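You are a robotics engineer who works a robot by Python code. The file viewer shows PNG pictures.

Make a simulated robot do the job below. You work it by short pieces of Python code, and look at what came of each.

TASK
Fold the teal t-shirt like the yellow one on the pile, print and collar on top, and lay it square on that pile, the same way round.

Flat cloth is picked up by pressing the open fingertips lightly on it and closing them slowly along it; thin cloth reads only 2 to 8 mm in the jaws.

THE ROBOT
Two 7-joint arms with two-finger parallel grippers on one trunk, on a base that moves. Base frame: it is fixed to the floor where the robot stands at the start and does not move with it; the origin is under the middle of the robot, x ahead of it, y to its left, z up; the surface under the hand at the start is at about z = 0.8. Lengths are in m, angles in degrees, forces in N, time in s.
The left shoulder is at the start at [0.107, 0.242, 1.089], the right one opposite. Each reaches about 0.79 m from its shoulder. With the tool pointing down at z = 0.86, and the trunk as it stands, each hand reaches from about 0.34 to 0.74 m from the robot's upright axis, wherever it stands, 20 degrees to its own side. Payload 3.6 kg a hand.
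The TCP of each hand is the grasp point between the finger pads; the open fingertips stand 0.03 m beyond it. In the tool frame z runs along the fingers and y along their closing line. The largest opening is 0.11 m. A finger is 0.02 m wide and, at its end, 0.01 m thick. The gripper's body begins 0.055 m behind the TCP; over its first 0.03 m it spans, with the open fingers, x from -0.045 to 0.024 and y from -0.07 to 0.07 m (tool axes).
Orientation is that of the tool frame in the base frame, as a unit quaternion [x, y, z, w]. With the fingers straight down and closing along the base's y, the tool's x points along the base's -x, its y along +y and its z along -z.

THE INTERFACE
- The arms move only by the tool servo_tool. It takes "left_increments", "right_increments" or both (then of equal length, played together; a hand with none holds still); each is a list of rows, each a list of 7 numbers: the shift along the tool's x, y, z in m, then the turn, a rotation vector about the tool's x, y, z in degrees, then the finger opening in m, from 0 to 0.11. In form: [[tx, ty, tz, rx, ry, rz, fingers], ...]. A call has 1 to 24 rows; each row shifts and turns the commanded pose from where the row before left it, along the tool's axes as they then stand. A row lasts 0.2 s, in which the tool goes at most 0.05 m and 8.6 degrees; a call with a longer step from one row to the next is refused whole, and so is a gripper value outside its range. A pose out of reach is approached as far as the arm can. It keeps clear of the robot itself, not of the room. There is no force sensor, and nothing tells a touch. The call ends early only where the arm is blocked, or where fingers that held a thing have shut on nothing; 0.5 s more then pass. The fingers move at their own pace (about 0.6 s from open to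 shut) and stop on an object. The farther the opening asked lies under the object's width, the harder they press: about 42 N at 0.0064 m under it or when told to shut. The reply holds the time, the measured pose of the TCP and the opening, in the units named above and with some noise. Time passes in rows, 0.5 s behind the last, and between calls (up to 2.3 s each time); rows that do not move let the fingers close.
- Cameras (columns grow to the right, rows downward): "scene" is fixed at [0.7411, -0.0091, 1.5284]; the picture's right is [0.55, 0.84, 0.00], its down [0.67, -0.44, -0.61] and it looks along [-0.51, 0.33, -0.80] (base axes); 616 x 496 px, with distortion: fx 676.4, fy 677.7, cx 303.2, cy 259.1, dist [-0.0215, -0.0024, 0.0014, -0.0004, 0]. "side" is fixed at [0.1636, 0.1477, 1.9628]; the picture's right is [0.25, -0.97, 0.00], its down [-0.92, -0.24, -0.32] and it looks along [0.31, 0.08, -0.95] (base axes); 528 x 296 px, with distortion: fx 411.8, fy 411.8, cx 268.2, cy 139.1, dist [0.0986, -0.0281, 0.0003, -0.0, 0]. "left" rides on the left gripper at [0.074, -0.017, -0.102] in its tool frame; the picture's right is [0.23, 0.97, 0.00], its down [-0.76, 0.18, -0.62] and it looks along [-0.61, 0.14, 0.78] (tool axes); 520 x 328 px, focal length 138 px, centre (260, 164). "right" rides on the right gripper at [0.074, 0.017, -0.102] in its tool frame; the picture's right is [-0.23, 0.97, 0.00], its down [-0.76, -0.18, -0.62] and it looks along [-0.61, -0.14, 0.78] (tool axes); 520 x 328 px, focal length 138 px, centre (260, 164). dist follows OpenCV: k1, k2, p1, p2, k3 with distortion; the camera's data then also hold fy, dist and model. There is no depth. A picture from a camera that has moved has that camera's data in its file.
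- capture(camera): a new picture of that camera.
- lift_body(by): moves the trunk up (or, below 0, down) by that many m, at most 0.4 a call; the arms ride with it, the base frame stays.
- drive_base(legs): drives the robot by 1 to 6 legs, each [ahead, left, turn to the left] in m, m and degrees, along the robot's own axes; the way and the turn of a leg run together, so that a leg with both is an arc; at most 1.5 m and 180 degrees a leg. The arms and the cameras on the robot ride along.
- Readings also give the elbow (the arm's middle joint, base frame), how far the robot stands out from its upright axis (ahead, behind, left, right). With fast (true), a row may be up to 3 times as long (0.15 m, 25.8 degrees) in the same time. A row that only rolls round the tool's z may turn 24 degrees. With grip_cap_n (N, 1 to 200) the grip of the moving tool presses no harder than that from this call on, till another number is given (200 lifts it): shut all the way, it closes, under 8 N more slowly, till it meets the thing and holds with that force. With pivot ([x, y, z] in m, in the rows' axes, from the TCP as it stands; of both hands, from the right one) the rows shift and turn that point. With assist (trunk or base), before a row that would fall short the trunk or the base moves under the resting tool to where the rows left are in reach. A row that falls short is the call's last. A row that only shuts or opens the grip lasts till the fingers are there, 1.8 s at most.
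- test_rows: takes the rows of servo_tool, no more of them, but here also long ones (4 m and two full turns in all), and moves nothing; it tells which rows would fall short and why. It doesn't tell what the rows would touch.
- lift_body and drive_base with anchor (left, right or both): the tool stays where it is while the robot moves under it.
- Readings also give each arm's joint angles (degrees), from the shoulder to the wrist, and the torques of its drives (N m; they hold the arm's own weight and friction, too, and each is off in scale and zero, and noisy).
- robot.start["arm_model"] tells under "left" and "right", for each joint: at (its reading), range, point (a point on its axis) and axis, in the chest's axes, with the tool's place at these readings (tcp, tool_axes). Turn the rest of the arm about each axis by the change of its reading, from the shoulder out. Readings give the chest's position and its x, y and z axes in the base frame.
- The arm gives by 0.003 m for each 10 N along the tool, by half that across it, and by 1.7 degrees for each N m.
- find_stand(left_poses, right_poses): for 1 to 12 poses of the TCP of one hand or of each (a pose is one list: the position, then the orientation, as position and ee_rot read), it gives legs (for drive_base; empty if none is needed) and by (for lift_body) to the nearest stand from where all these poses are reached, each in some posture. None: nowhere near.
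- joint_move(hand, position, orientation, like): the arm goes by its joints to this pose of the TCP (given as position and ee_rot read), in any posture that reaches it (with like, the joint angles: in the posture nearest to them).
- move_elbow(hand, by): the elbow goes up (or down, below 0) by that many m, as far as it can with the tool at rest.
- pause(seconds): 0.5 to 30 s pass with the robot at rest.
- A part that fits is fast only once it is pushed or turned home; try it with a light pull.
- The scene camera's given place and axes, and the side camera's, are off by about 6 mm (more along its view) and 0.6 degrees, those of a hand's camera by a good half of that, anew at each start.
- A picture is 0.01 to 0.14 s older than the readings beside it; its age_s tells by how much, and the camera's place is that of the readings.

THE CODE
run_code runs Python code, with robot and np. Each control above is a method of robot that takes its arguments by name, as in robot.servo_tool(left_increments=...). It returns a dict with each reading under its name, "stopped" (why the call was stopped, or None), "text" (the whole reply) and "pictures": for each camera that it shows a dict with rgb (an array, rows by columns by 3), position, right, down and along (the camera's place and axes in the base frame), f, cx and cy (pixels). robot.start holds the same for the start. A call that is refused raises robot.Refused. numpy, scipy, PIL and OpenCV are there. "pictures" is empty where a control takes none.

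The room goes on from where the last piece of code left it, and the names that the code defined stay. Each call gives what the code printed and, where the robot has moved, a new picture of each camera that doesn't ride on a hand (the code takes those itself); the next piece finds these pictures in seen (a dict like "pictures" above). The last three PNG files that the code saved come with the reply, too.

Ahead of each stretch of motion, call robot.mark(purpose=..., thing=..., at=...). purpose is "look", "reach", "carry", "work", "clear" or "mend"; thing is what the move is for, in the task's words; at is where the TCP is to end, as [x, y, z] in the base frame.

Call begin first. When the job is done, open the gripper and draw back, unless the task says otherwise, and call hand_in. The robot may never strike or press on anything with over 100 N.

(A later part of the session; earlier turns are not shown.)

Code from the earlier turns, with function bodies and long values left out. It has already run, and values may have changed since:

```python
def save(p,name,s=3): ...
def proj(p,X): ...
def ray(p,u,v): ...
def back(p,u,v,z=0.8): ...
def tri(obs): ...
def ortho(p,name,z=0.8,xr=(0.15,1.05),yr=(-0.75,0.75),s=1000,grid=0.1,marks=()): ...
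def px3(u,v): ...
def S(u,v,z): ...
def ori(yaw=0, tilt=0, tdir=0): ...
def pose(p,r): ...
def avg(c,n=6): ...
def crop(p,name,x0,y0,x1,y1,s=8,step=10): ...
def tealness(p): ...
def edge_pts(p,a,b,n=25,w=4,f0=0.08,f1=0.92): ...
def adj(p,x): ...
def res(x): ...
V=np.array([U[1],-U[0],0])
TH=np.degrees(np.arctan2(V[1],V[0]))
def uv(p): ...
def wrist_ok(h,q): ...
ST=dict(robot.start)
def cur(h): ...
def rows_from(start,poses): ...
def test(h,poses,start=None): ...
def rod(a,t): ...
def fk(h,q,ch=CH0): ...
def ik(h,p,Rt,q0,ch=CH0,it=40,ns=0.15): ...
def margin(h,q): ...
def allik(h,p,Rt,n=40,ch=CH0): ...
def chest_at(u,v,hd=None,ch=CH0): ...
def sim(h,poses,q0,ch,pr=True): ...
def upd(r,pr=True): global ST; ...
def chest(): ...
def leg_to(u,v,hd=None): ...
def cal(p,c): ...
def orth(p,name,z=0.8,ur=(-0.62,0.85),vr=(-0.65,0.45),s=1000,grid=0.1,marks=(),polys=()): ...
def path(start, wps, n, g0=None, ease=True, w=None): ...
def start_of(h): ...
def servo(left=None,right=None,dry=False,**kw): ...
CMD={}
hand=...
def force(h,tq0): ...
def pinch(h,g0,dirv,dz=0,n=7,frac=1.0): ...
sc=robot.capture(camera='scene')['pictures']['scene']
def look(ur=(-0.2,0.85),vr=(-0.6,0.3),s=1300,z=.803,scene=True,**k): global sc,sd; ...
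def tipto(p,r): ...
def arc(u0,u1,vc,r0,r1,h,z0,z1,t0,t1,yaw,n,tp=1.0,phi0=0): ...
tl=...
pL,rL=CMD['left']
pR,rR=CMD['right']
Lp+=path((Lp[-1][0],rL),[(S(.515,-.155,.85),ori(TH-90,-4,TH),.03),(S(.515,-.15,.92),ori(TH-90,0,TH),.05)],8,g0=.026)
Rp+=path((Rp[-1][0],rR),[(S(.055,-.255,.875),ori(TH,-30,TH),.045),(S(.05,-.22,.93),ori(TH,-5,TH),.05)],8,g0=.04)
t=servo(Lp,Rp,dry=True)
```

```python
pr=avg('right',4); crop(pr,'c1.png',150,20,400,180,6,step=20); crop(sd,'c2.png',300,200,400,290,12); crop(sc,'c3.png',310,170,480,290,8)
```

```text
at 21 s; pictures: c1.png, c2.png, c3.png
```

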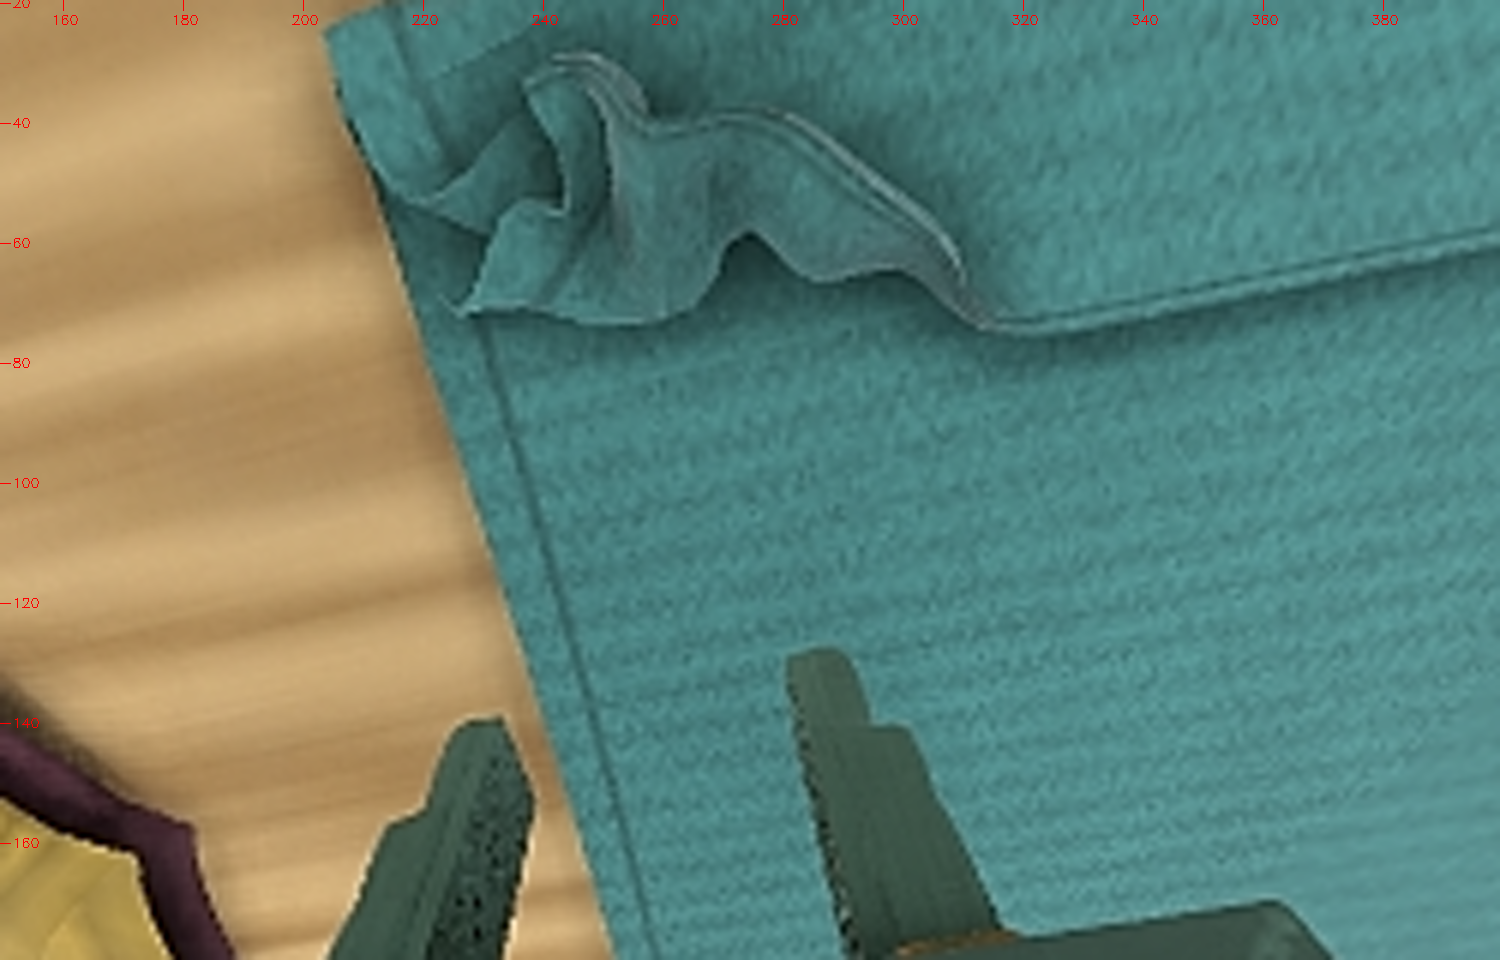

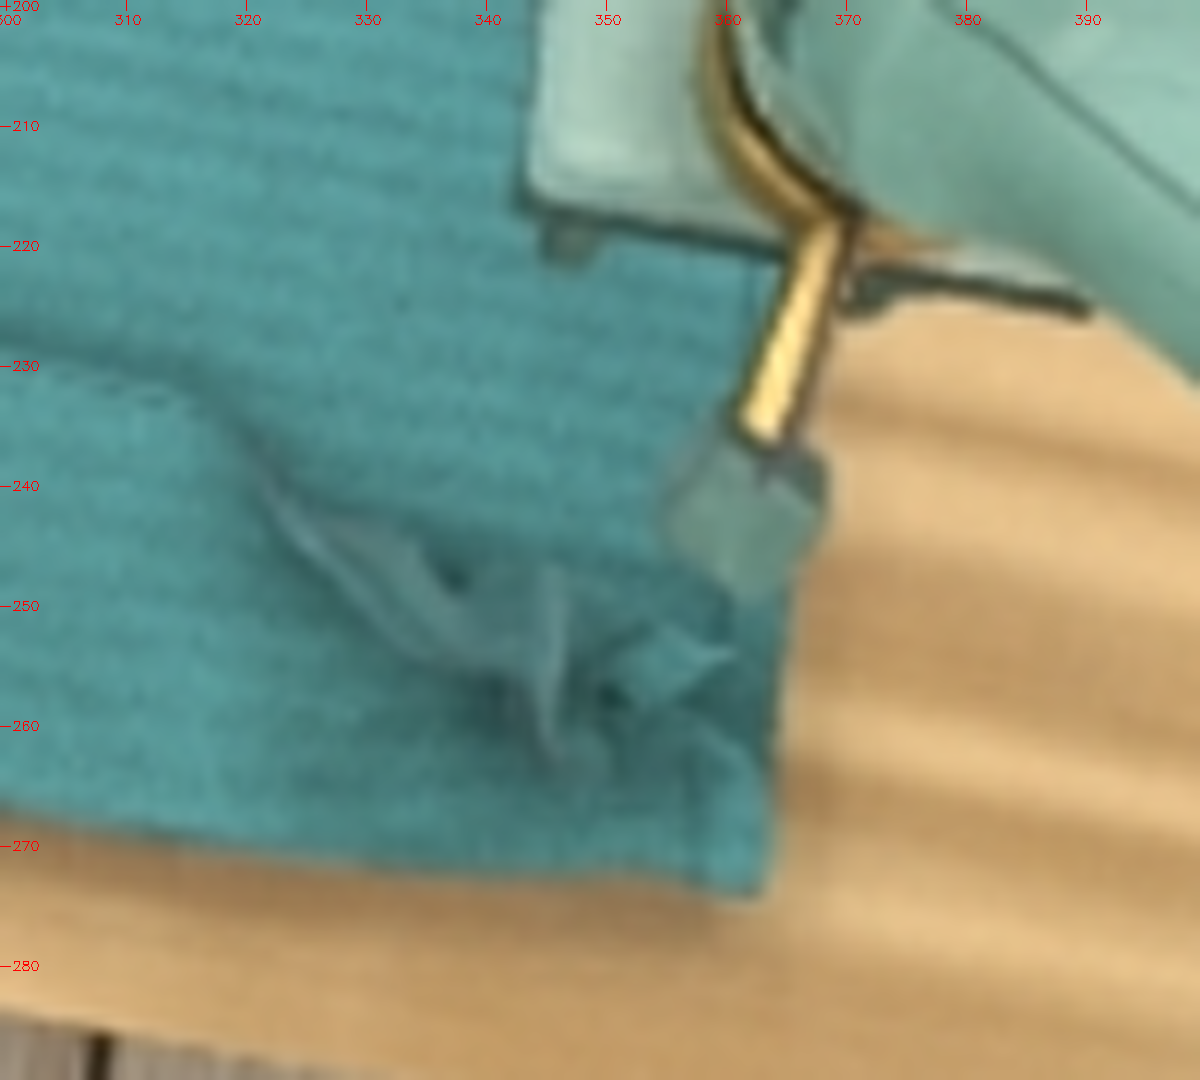

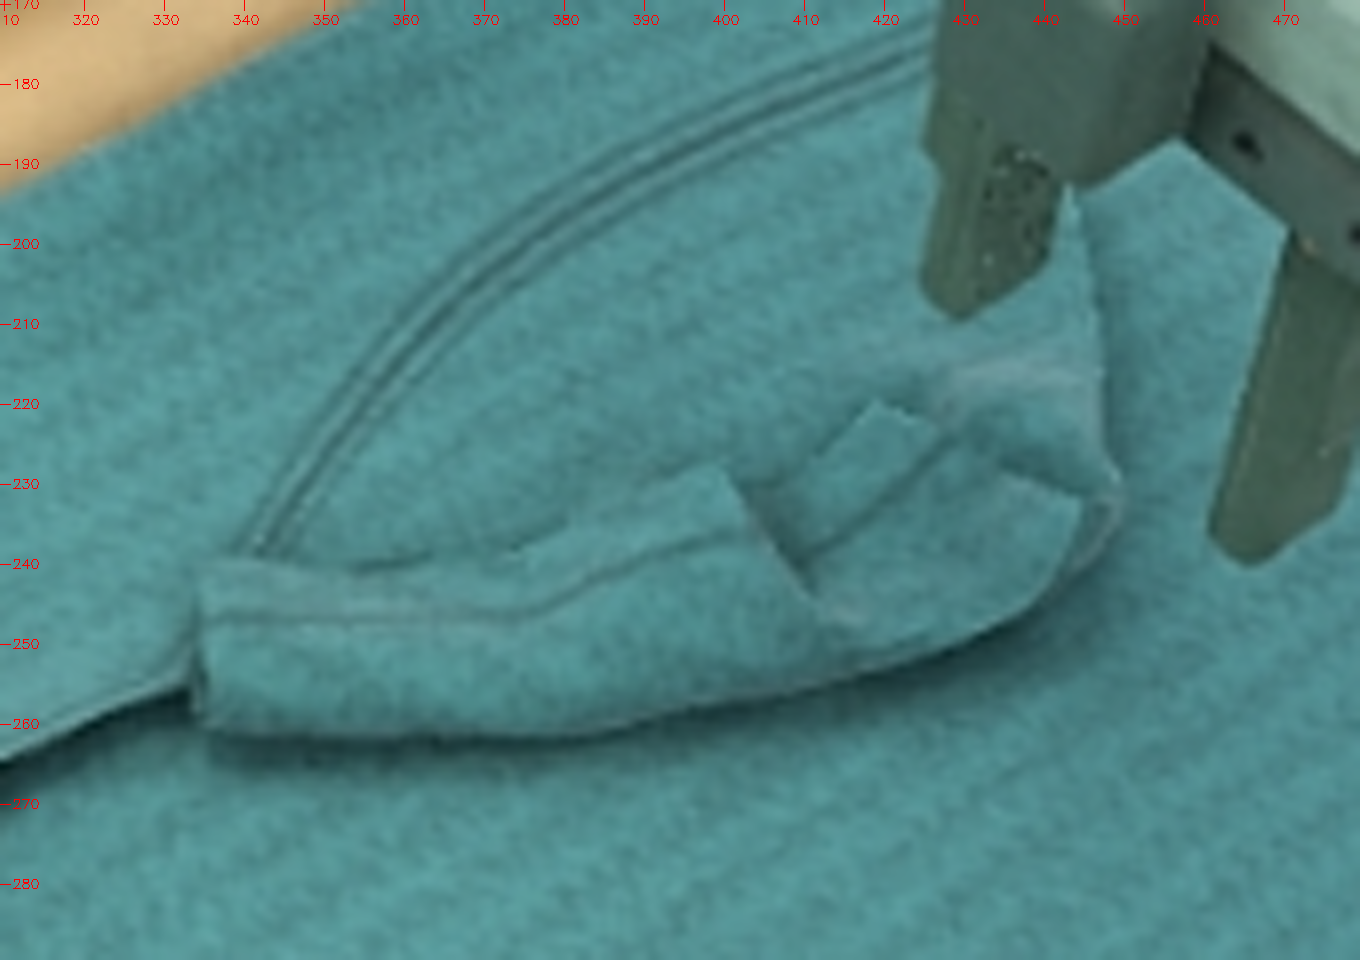

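```python
def T(obs):
    X,e=tri(obs); print(uv(X).round(3),X[2].round(4),e)
T([(pr,227,72),(sd,360.5,254)])
T([(pr,203.5,25),(sd,363,274)])
T([(pr,247,29),(sd,346,263)])
T([(pr,316,74),(sd,316,233),(sc,146,355)])
pl=avg('left',4); crop(pl,'c1.png',170,50,290,180,8); crop(sd,'c2.png',160,160,240,230,14)
T([(sc,418.5,220),(pl,219,91)])
T([(sc,398.5,227.5),(pl,207.5,123)])
```

```text
[ 0.015 -0.297] 0.7971 [array([ 0.2, -0. ]), array([0.1, 0. ])]
[ 0.007 -0.347] 0.8109 [array([ 0.1, -0. ]), array([ 0., -0.])]
[ 0.057 -0.328] 0.8268 [array([-0.5, -0.2]), array([-0.2, -0.1])]
[ 0.139 -0.266] 0.8124 [array([ 2.1, -0.8]), array([0.9, 0.6]), array([0.9, 1.1])]
[ 0.539 -0.212] 0.8193 [array([1.3, 1. ]), array([-1.7,  0.3])]
[ 0.5   -0.218] 0.8328 [array([-1.7, -1.6]), array([ 2.3, -0.3])]
at 21 s; pictures: c1.png, c2.png
```

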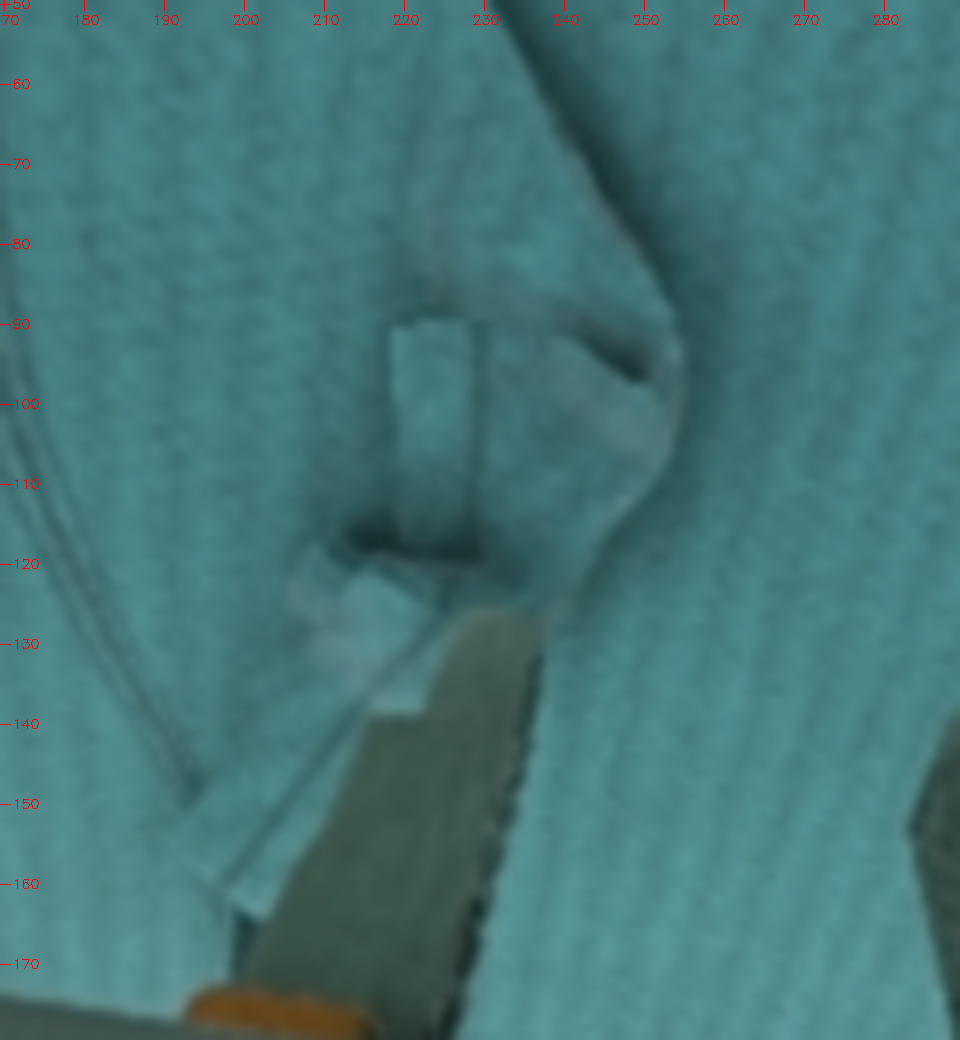

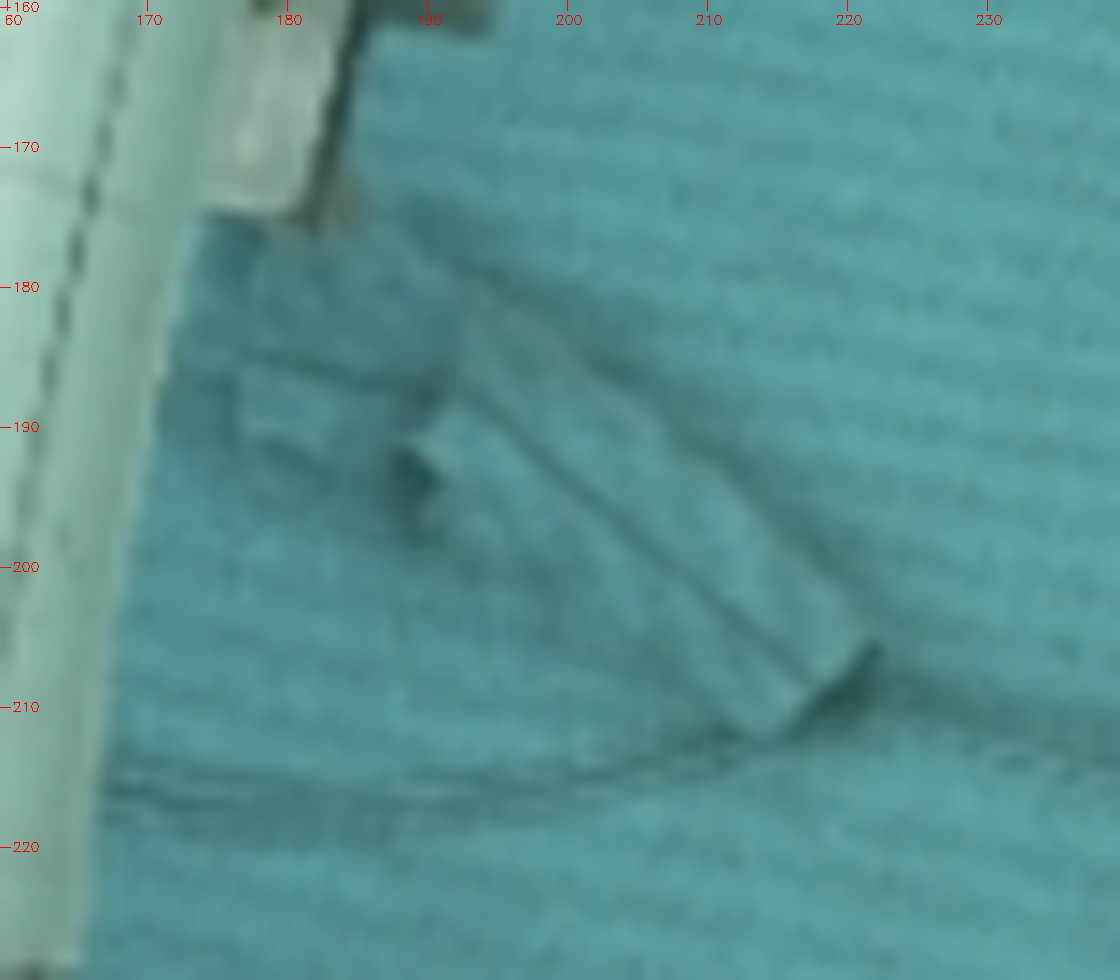

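```python
robot.mark(purpose='mend',thing='teal t-shirt: smooth the turned-back cuff and hem corner',at=list(map(float,S(.462,-.145,.842))))
oL=ori(TH-35);oR=ori(TH-18)
Lp=path(CMD['left'],[(S(.52,-.245,.885),ori(TH-45),.035),(S(.522,-.268,.842),oL,.035)],9,g0=.05)
Lp+=path(Lp[-1][:2],[(S(.515,-.25,.840),oL,.035),(S(.465,-.145,.840),oL,.035),(S(.46,-.13,.90),oL,.035)],13)
Rp=path(CMD['right'],[(S(.082,-.335,.89),ori(TH-14),.03),(S(.085,-.352,.847),oR,.03)],9,g0=.05)
Rp+=path(Rp[-1][:2],[(S(.08,-.335,.844),oR,.03),(S(.05,-.24,.842),oR,.03),(S(.045,-.22,.90),oR,.03)],13)
t=servo(Lp,Rp,dry=True)
if 'short' not in t:
    servo(Lp,Rp); look(); pr=avg('right',2); crop(pr,'c1.png',150,0,400,180,6,step=20)
```

```text
left rows 22 max step 0.026 7.8
right rows 22 max step 0.027 2.8
every row is in reach
left rows 22 max step 0.026 7.8
right rows 22 max step 0.027 2.8
stopped None t 26.1
  left uv [ 0.4595 -0.1298] z 0.9003 g 0.0352 q [  94.   39.  -65.   49.  114. -123.   14.] tq [19.07, 2.34, 4.34, 2.56, -0.02, -0.03, -0.07]
  right uv [ 0.0442 -0.2192] z 0.9006 g 0.031 q [  92.    7.  -72.   76.  121. -129.  130.] tq [15.32, -1.14, 6.53, 2.19, 0.0, 0.06, 0.03]
  base [ 0.051 -0.775] 5.1 chest [-0.1117, -0.0799, 1.0944]
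   left meas-cmd uvz mm [-0.5  0.2  0.3] deg [-0.1  0.3 -0.2]
   right meas-cmd uvz mm [-0.8  0.8  0.6] deg [-0.1  0.2 -0.2]
at 26 s; pictures: scene, side, o_side.png, scene.png, c1.png
```

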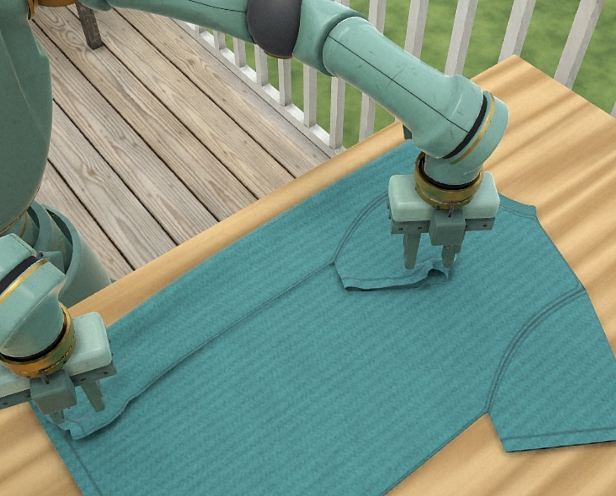

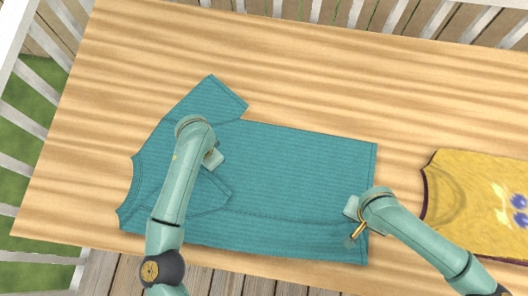

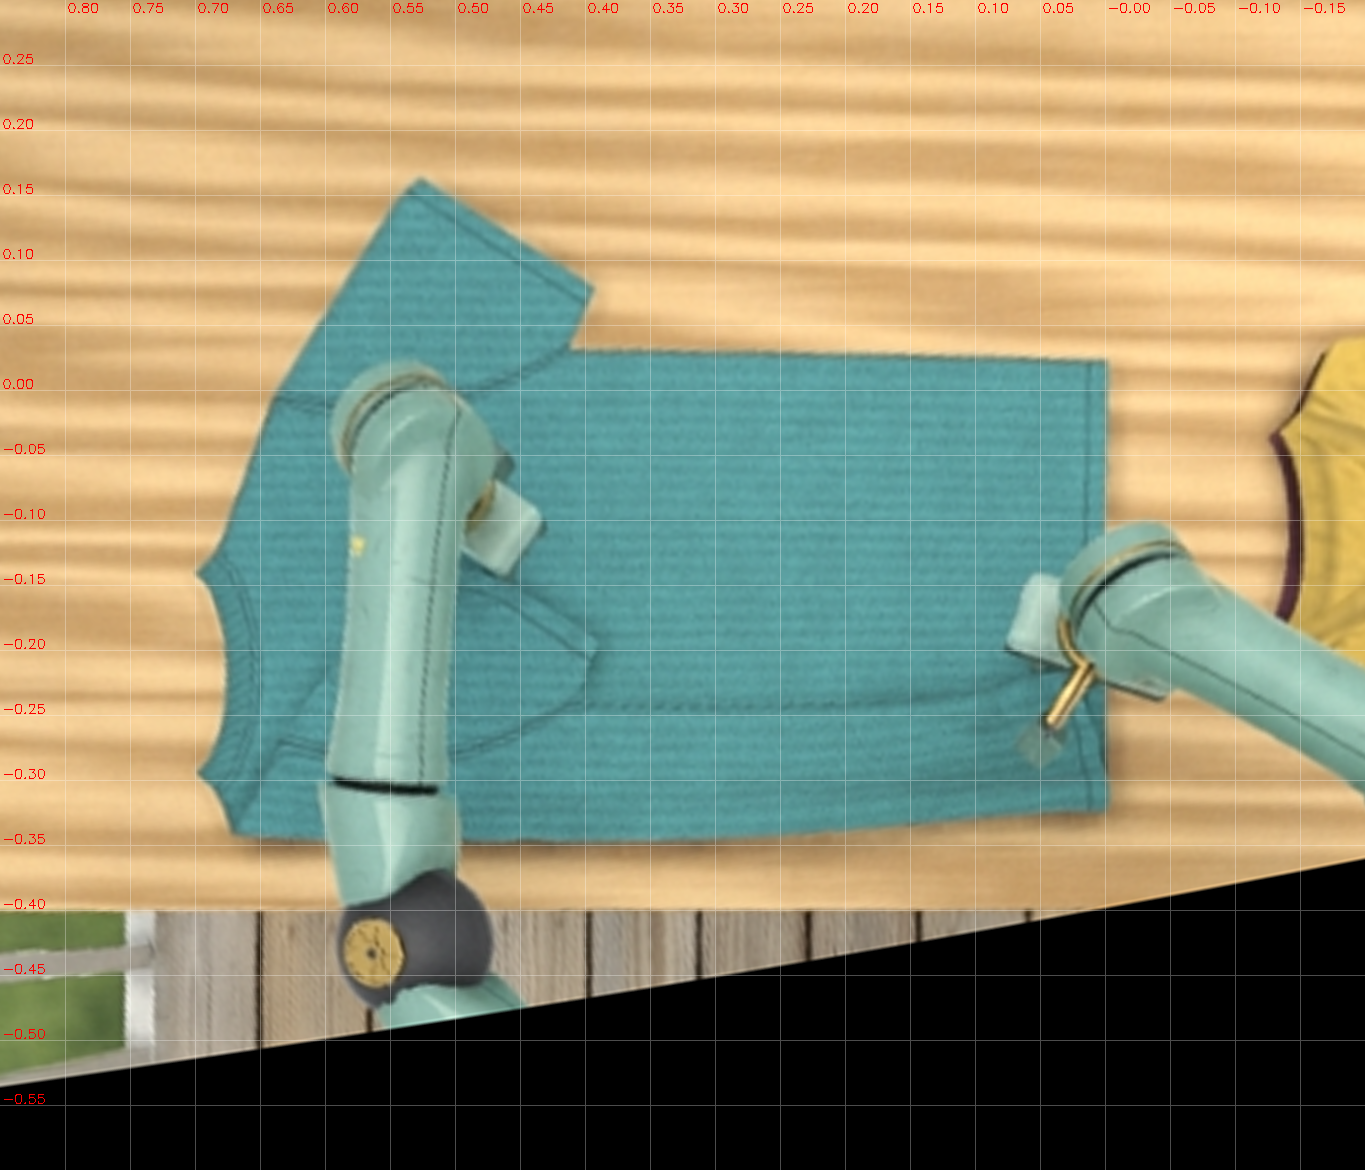

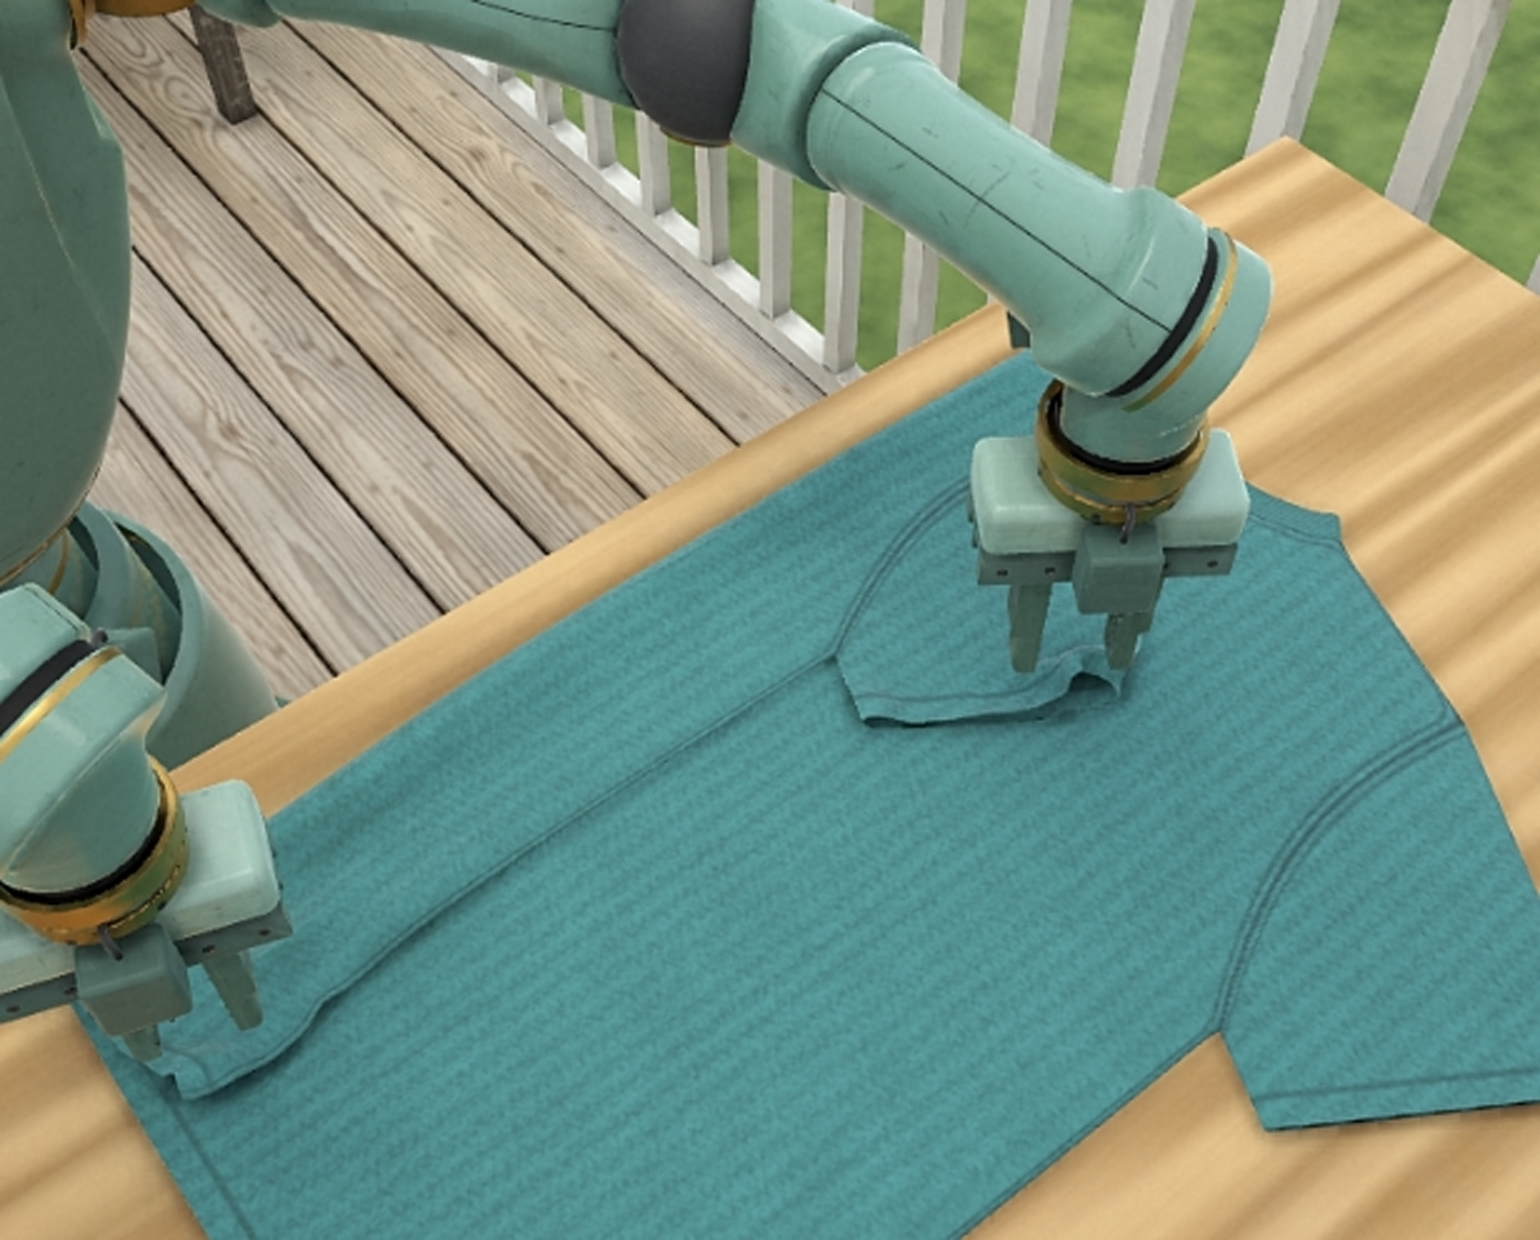

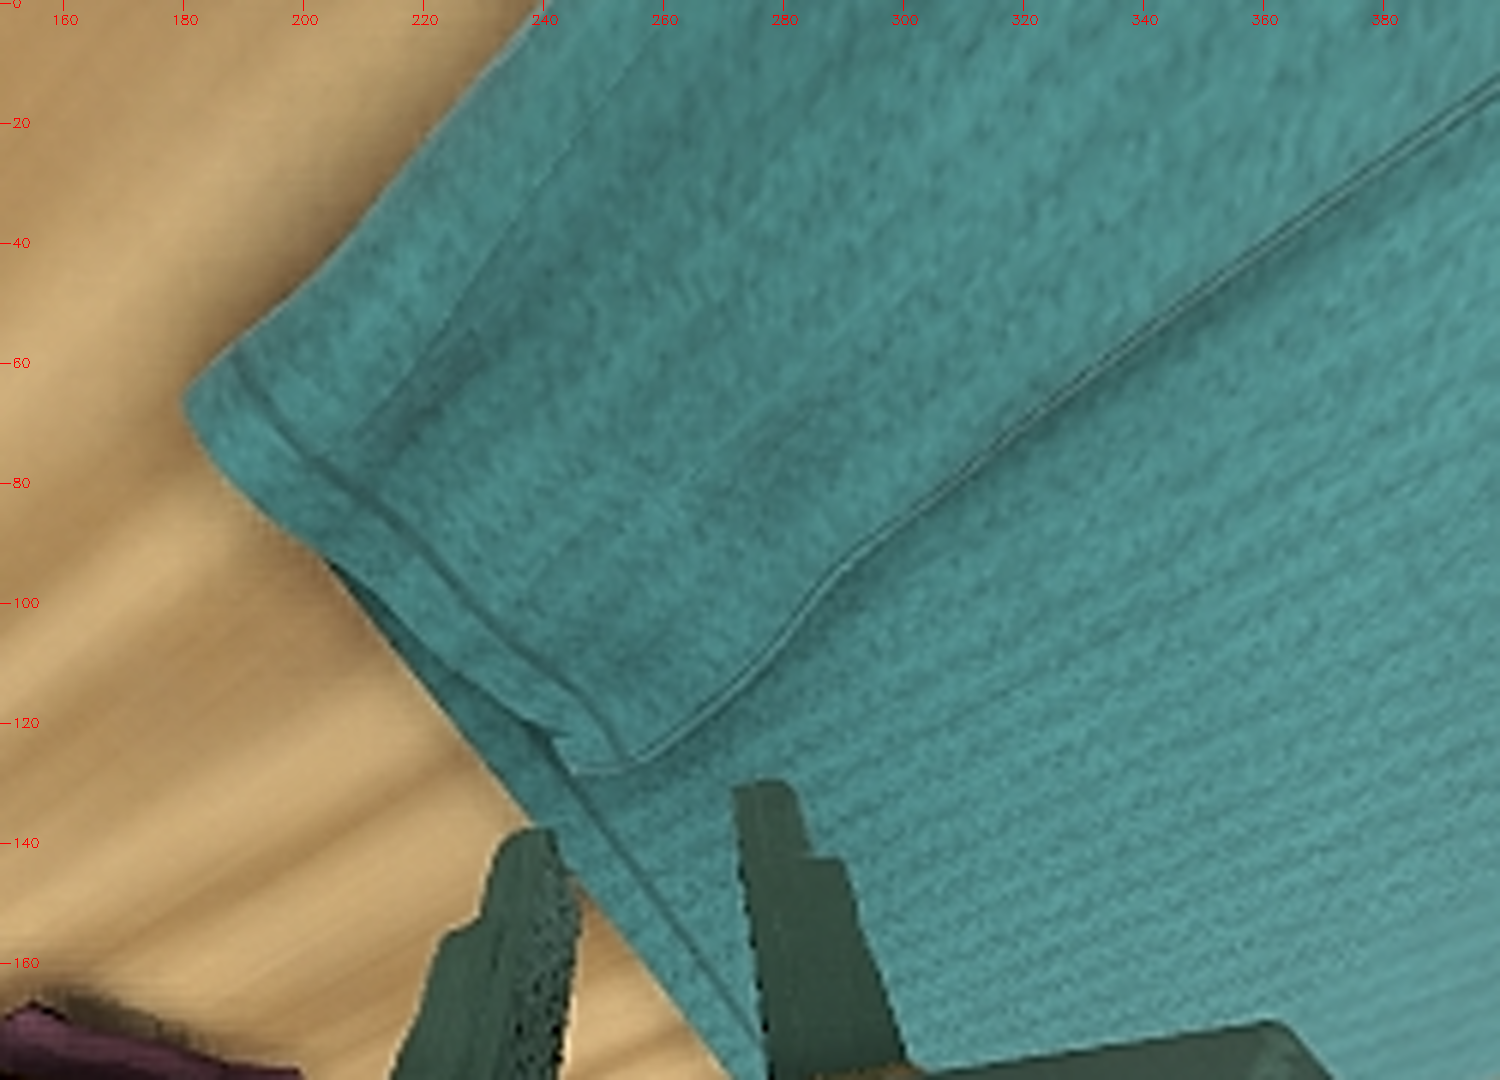

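```python
robot.mark(purpose='reach',thing='teal t-shirt, far sleeve and hem corner',at=list(map(float,S(.502,.112,.83))))
r=upd(robot.drive_base(legs=[leg_to(.19,-.568)])); CMD={}
print(r['text'])
Lp=path(cur('left'),[(S(.51,.108,.87),ori(TH-82),.04),(S(.502,.112,.838),ori(TH-90),.04)],15,g0=.035)
Rp=path(cur('right'),[(S(.05,-.004,.87),ori(TH+78),.036),(S(.04,-.004,.84),ori(TH+90),.036)],15,g0=.03)
t=servo(Lp,Rp,dry=True)
```

```text
stopped None t 30.0
  left uv [0.6007 0.0758] z 0.8993 g 0.0352 q [  94.   39.  -65.   49.  114. -123.   14.] tq [18.84, 1.69, 4.29, 2.3, 0.08, -0.07, -0.02]
  right uv [ 0.1854 -0.0138] z 0.9002 g 0.031 q [  92.    7.  -72.   76.  121. -129.  130.] tq [15.6, -0.83, 6.54, 1.84, 0.06, -0.03, 0.08]
  base [ 0.188 -0.574] 5.4 chest [0.0817, 0.0779, 1.0943]
time_s: 30.0
left_position: [0.6051, 0.5349, 0.8993]
left_ee_rot: [0.26, 0.965, -0.001, -0.003]
left_gripper_width: 0.0352
left_joint angles: [93.9, 38.7, -65.0, 49.2, 114.2, -122.7, 14.3]
left_joint torques: [18.84, 1.69, 4.29, 2.3, 0.08, -0.07, -0.02]
left_elbow: [0.3179, 0.5171, 1.0561]
right_position: [0.5514, 0.1135, 0.9002]
right_ee_rot: [0.116, 0.993, -0.001, -0.003]
right_gripper_width: 0.031
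right_joint angles: [92.2, 7.0, -71.7, 75.9, 120.9, -129.4, 130.4]
right_joint torques: [15.6, -0.83, 6.54, 1.84, 0.06, -0.03, 0.08]
right_elbow: [0.43, -0.144, 1.0338]
trunk travel left (down, up): [-0.208, 0.555]
robot x, y, heading: [-0.0069, 0.0684, 5.4]
stands out: [0.71, 0.3, 0.49, 0.32]
chest position: [0.0817, 0.0779, 1.0943]
chest axes: [[0.9657, 0.0896, -0.2438], [-0.0925, 0.9957, -0.0005], [0.2427, 0.0231, 0.9698]]
left rows 15 max step 0.015 4.1
right rows 15 max step 0.018 8.1
every row is in reach
at 30 s; pictures: scene, side
```

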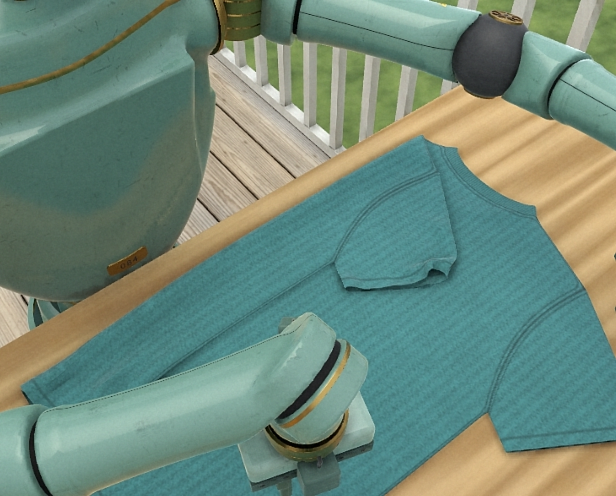

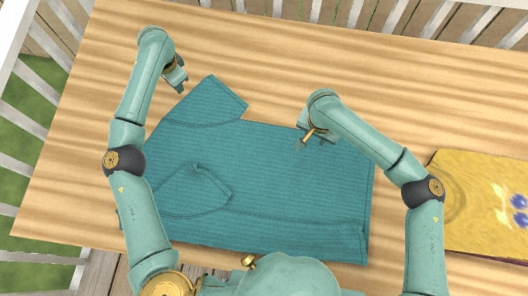

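```python
Lp=path(cur('left'),[(S(.508,.110,.862),ori(TH-86),.04),(S(.502,.112,.8385),ori(TH-90),.04)],15,g0=.035)+[(S(.502,.112,z),ori(TH-90),.04) for z in(.833,.829)]
Rp=path(cur('right'),[(S(.048,-.004,.865),ori(TH+84),.036),(S(.04,-.004,.839),ori(TH+90),.036)],15,g0=.03,w=[5,1])+[(S(.04,-.004,z),ori(TH+90),.036) for z in(.834,.83)]
t=servo(Lp,Rp,dry=True)
if 'short' not in t:
    servo(Lp,Rp); pl=hand('left');pr=hand('right')
```

```text
left rows 17 max step 0.014 4.3
right rows 17 max step 0.018 9.2
every row is in reach
left rows 17 max step 0.014 4.3
right rows 17 max step 0.018 9.2
Traceback (most recent call last):
  File "code25", line 6, in <module>
    servo(Lp,Rp); pl=hand('left');pr=hand('right')
    ~~~~~^^^^^^^
  File "code13", line 30, in servo
    r=upd(robot.servo_tool(**a,**kw))
          ~~~~~~~~~~~~~~~~^^^^^^^^^^
Refused: row 3 steps farther than a row can; nothing moved
at 30 s; pictures: scene, side
```

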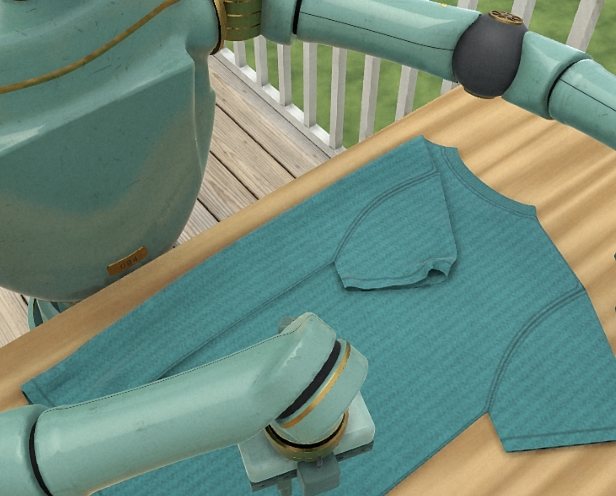

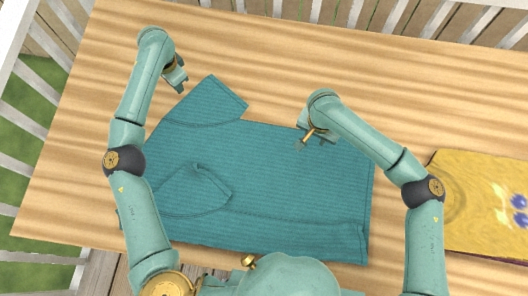

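```python
Rp=path(cur('right'),[(S(.05,-.004,.87),ori(TH+78),.036),(S(.04,-.004,.839),ori(TH+90),.036)],15,g0=.03)+[(S(.04,-.004,z),ori(TH+90),.036) for z in(.834,.83)]
servo(Lp,Rp); pl=hand('left');pr=hand('right')
```

```text
left rows 17 max step 0.014 4.3
right rows 17 max step 0.018 8.1
stopped None t 34.8
  left uv [0.5013 0.1118] z 0.8304 g 0.0381 q [  89.   22.  -61.   36.  100. -112.  -44.] tq [20.89, 1.36, 3.13, 3.26, -0.02, 0.04, -0.01]
  right uv [ 0.0399 -0.0046] z 0.8341 g 0.0349 q [  72.   24.  -53.   88.  111. -138.   12.] tq [10.49, 0.83, 3.89, 2.13, 0.01, 0.01, 0.0]
  base [ 0.188 -0.574] 5.4 chest [0.0801, 0.0774, 1.0945]
   left meas-cmd uvz mm [-0.7 -0.2  1.4] deg [-0.1 -0.1  0. ]
   right meas-cmd uvz mm [-0.1 -0.6  4.1] deg [ 0.3 -0.2  0.2]
at 35 s; pictures: scene, side, left.png, right.png
```

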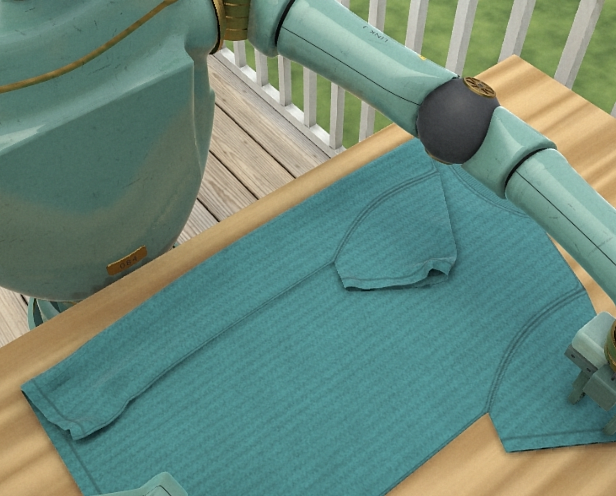

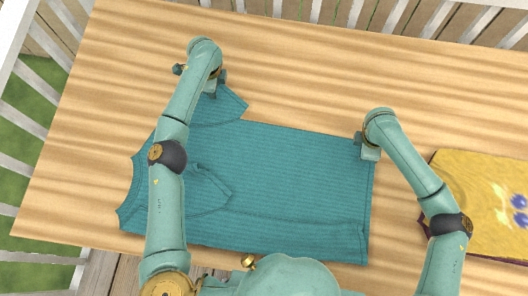

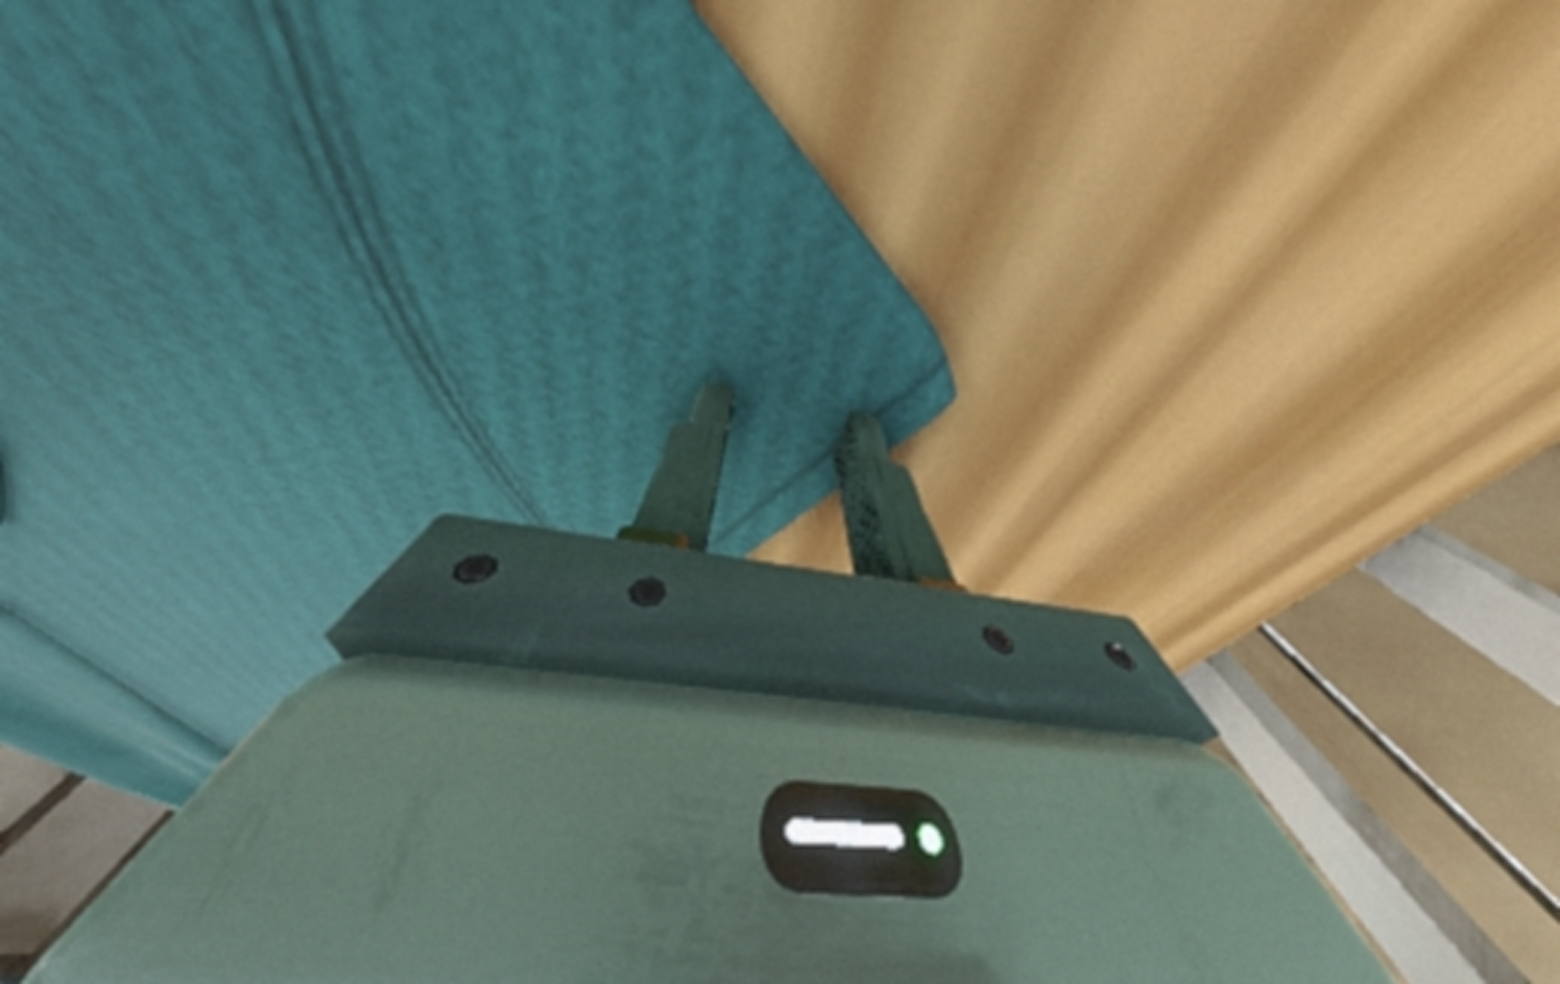

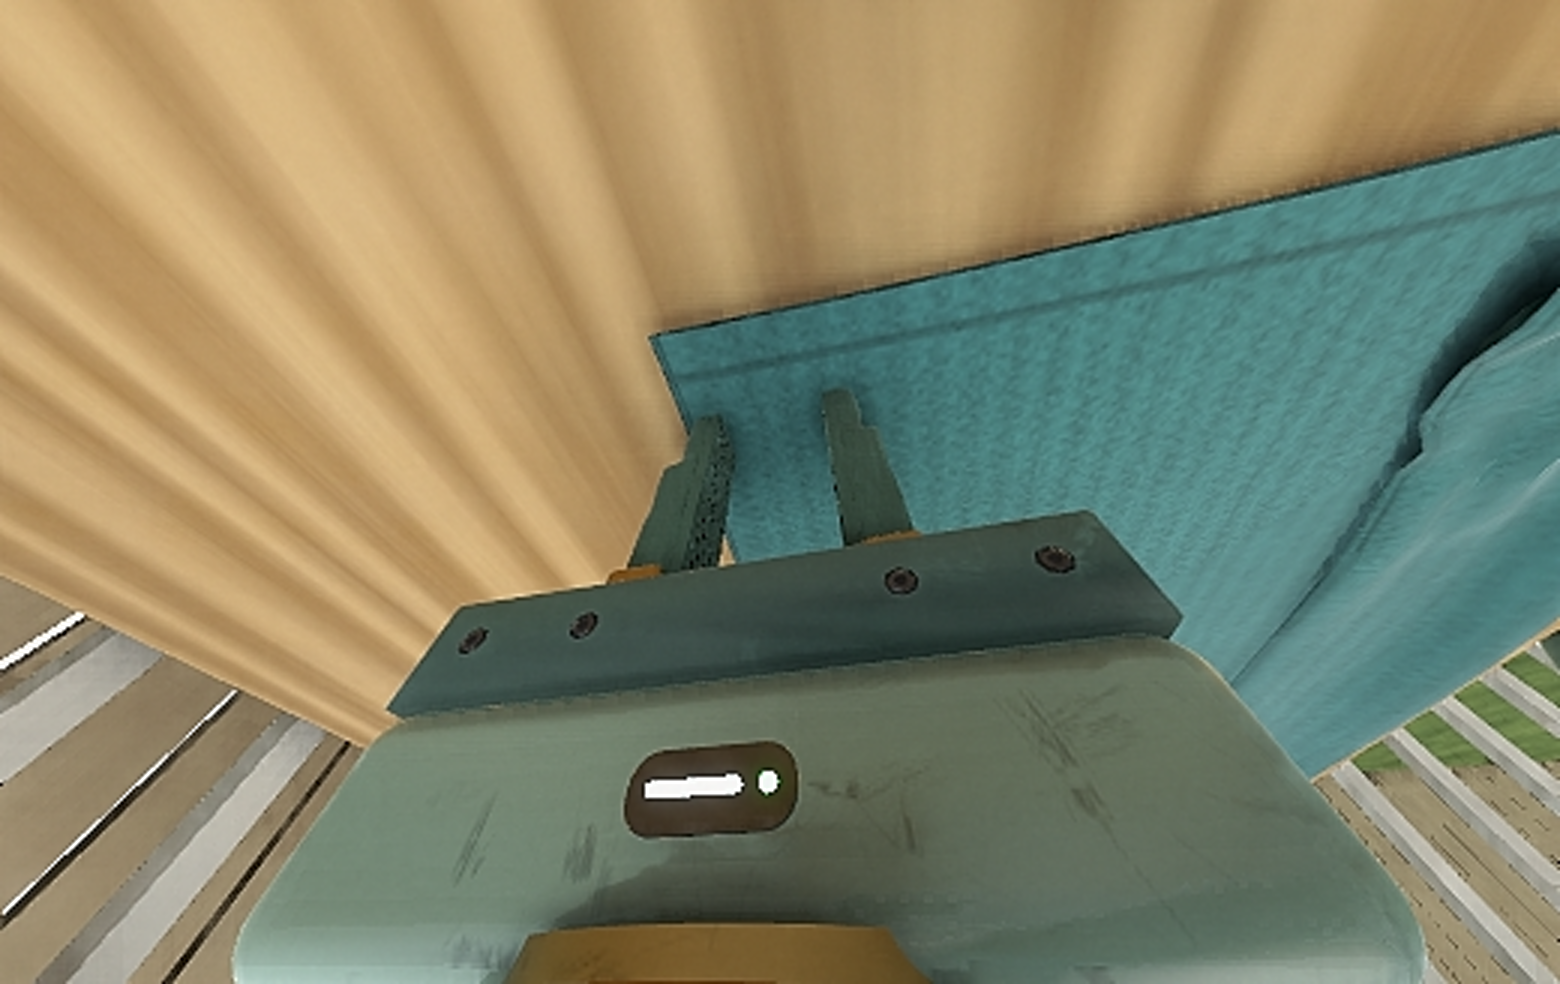

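```python
print({h:(uv(CMD[h][0]).round(4),CMD[h][0][2]) for h in CMD}, ST['time_s'])
servo(pinch('left',.038,-V,-.0018,n=6),pinch('right',.035,-V,0.0005,n=6))
pl=hand('left');pr=hand('right')
```

```text
{'left': (array([0.502, 0.112]), np.float64(0.829)), 'right': (array([ 0.04 , -0.004]), np.float64(0.83))} 34.8
left rows 8 max step 0.003 0.0
right rows 8 max step 0.003 0.0
stopped None t 36.6
  left uv [0.5012 0.0955] z 0.8292 g 0.0035 q [  86.   27.  -62.   48.  102. -114.  -37.] tq [17.68, 1.69, 3.42, 1.95, 0.05, -0.21, -0.05]
  right uv [ 0.0396 -0.0198] z 0.8341 g 0.0038 q [  72.   26.  -55.   92.  112. -138.   15.] tq [10.61, 0.4, 3.75, 1.73, 0.24, 0.0, 0.09]
  base [ 0.188 -0.574] 5.4 chest [0.0799, 0.0772, 1.0946]
   left meas-cmd uvz mm [-0.8  0.5  2. ] deg [ 0.3 -0.1  0. ]
   right meas-cmd uvz mm [-0.4 -0.3  3.6] deg [ 0.3 -0.4  0.2]
at 37 s; pictures: scene, side, left.png, right.png
```

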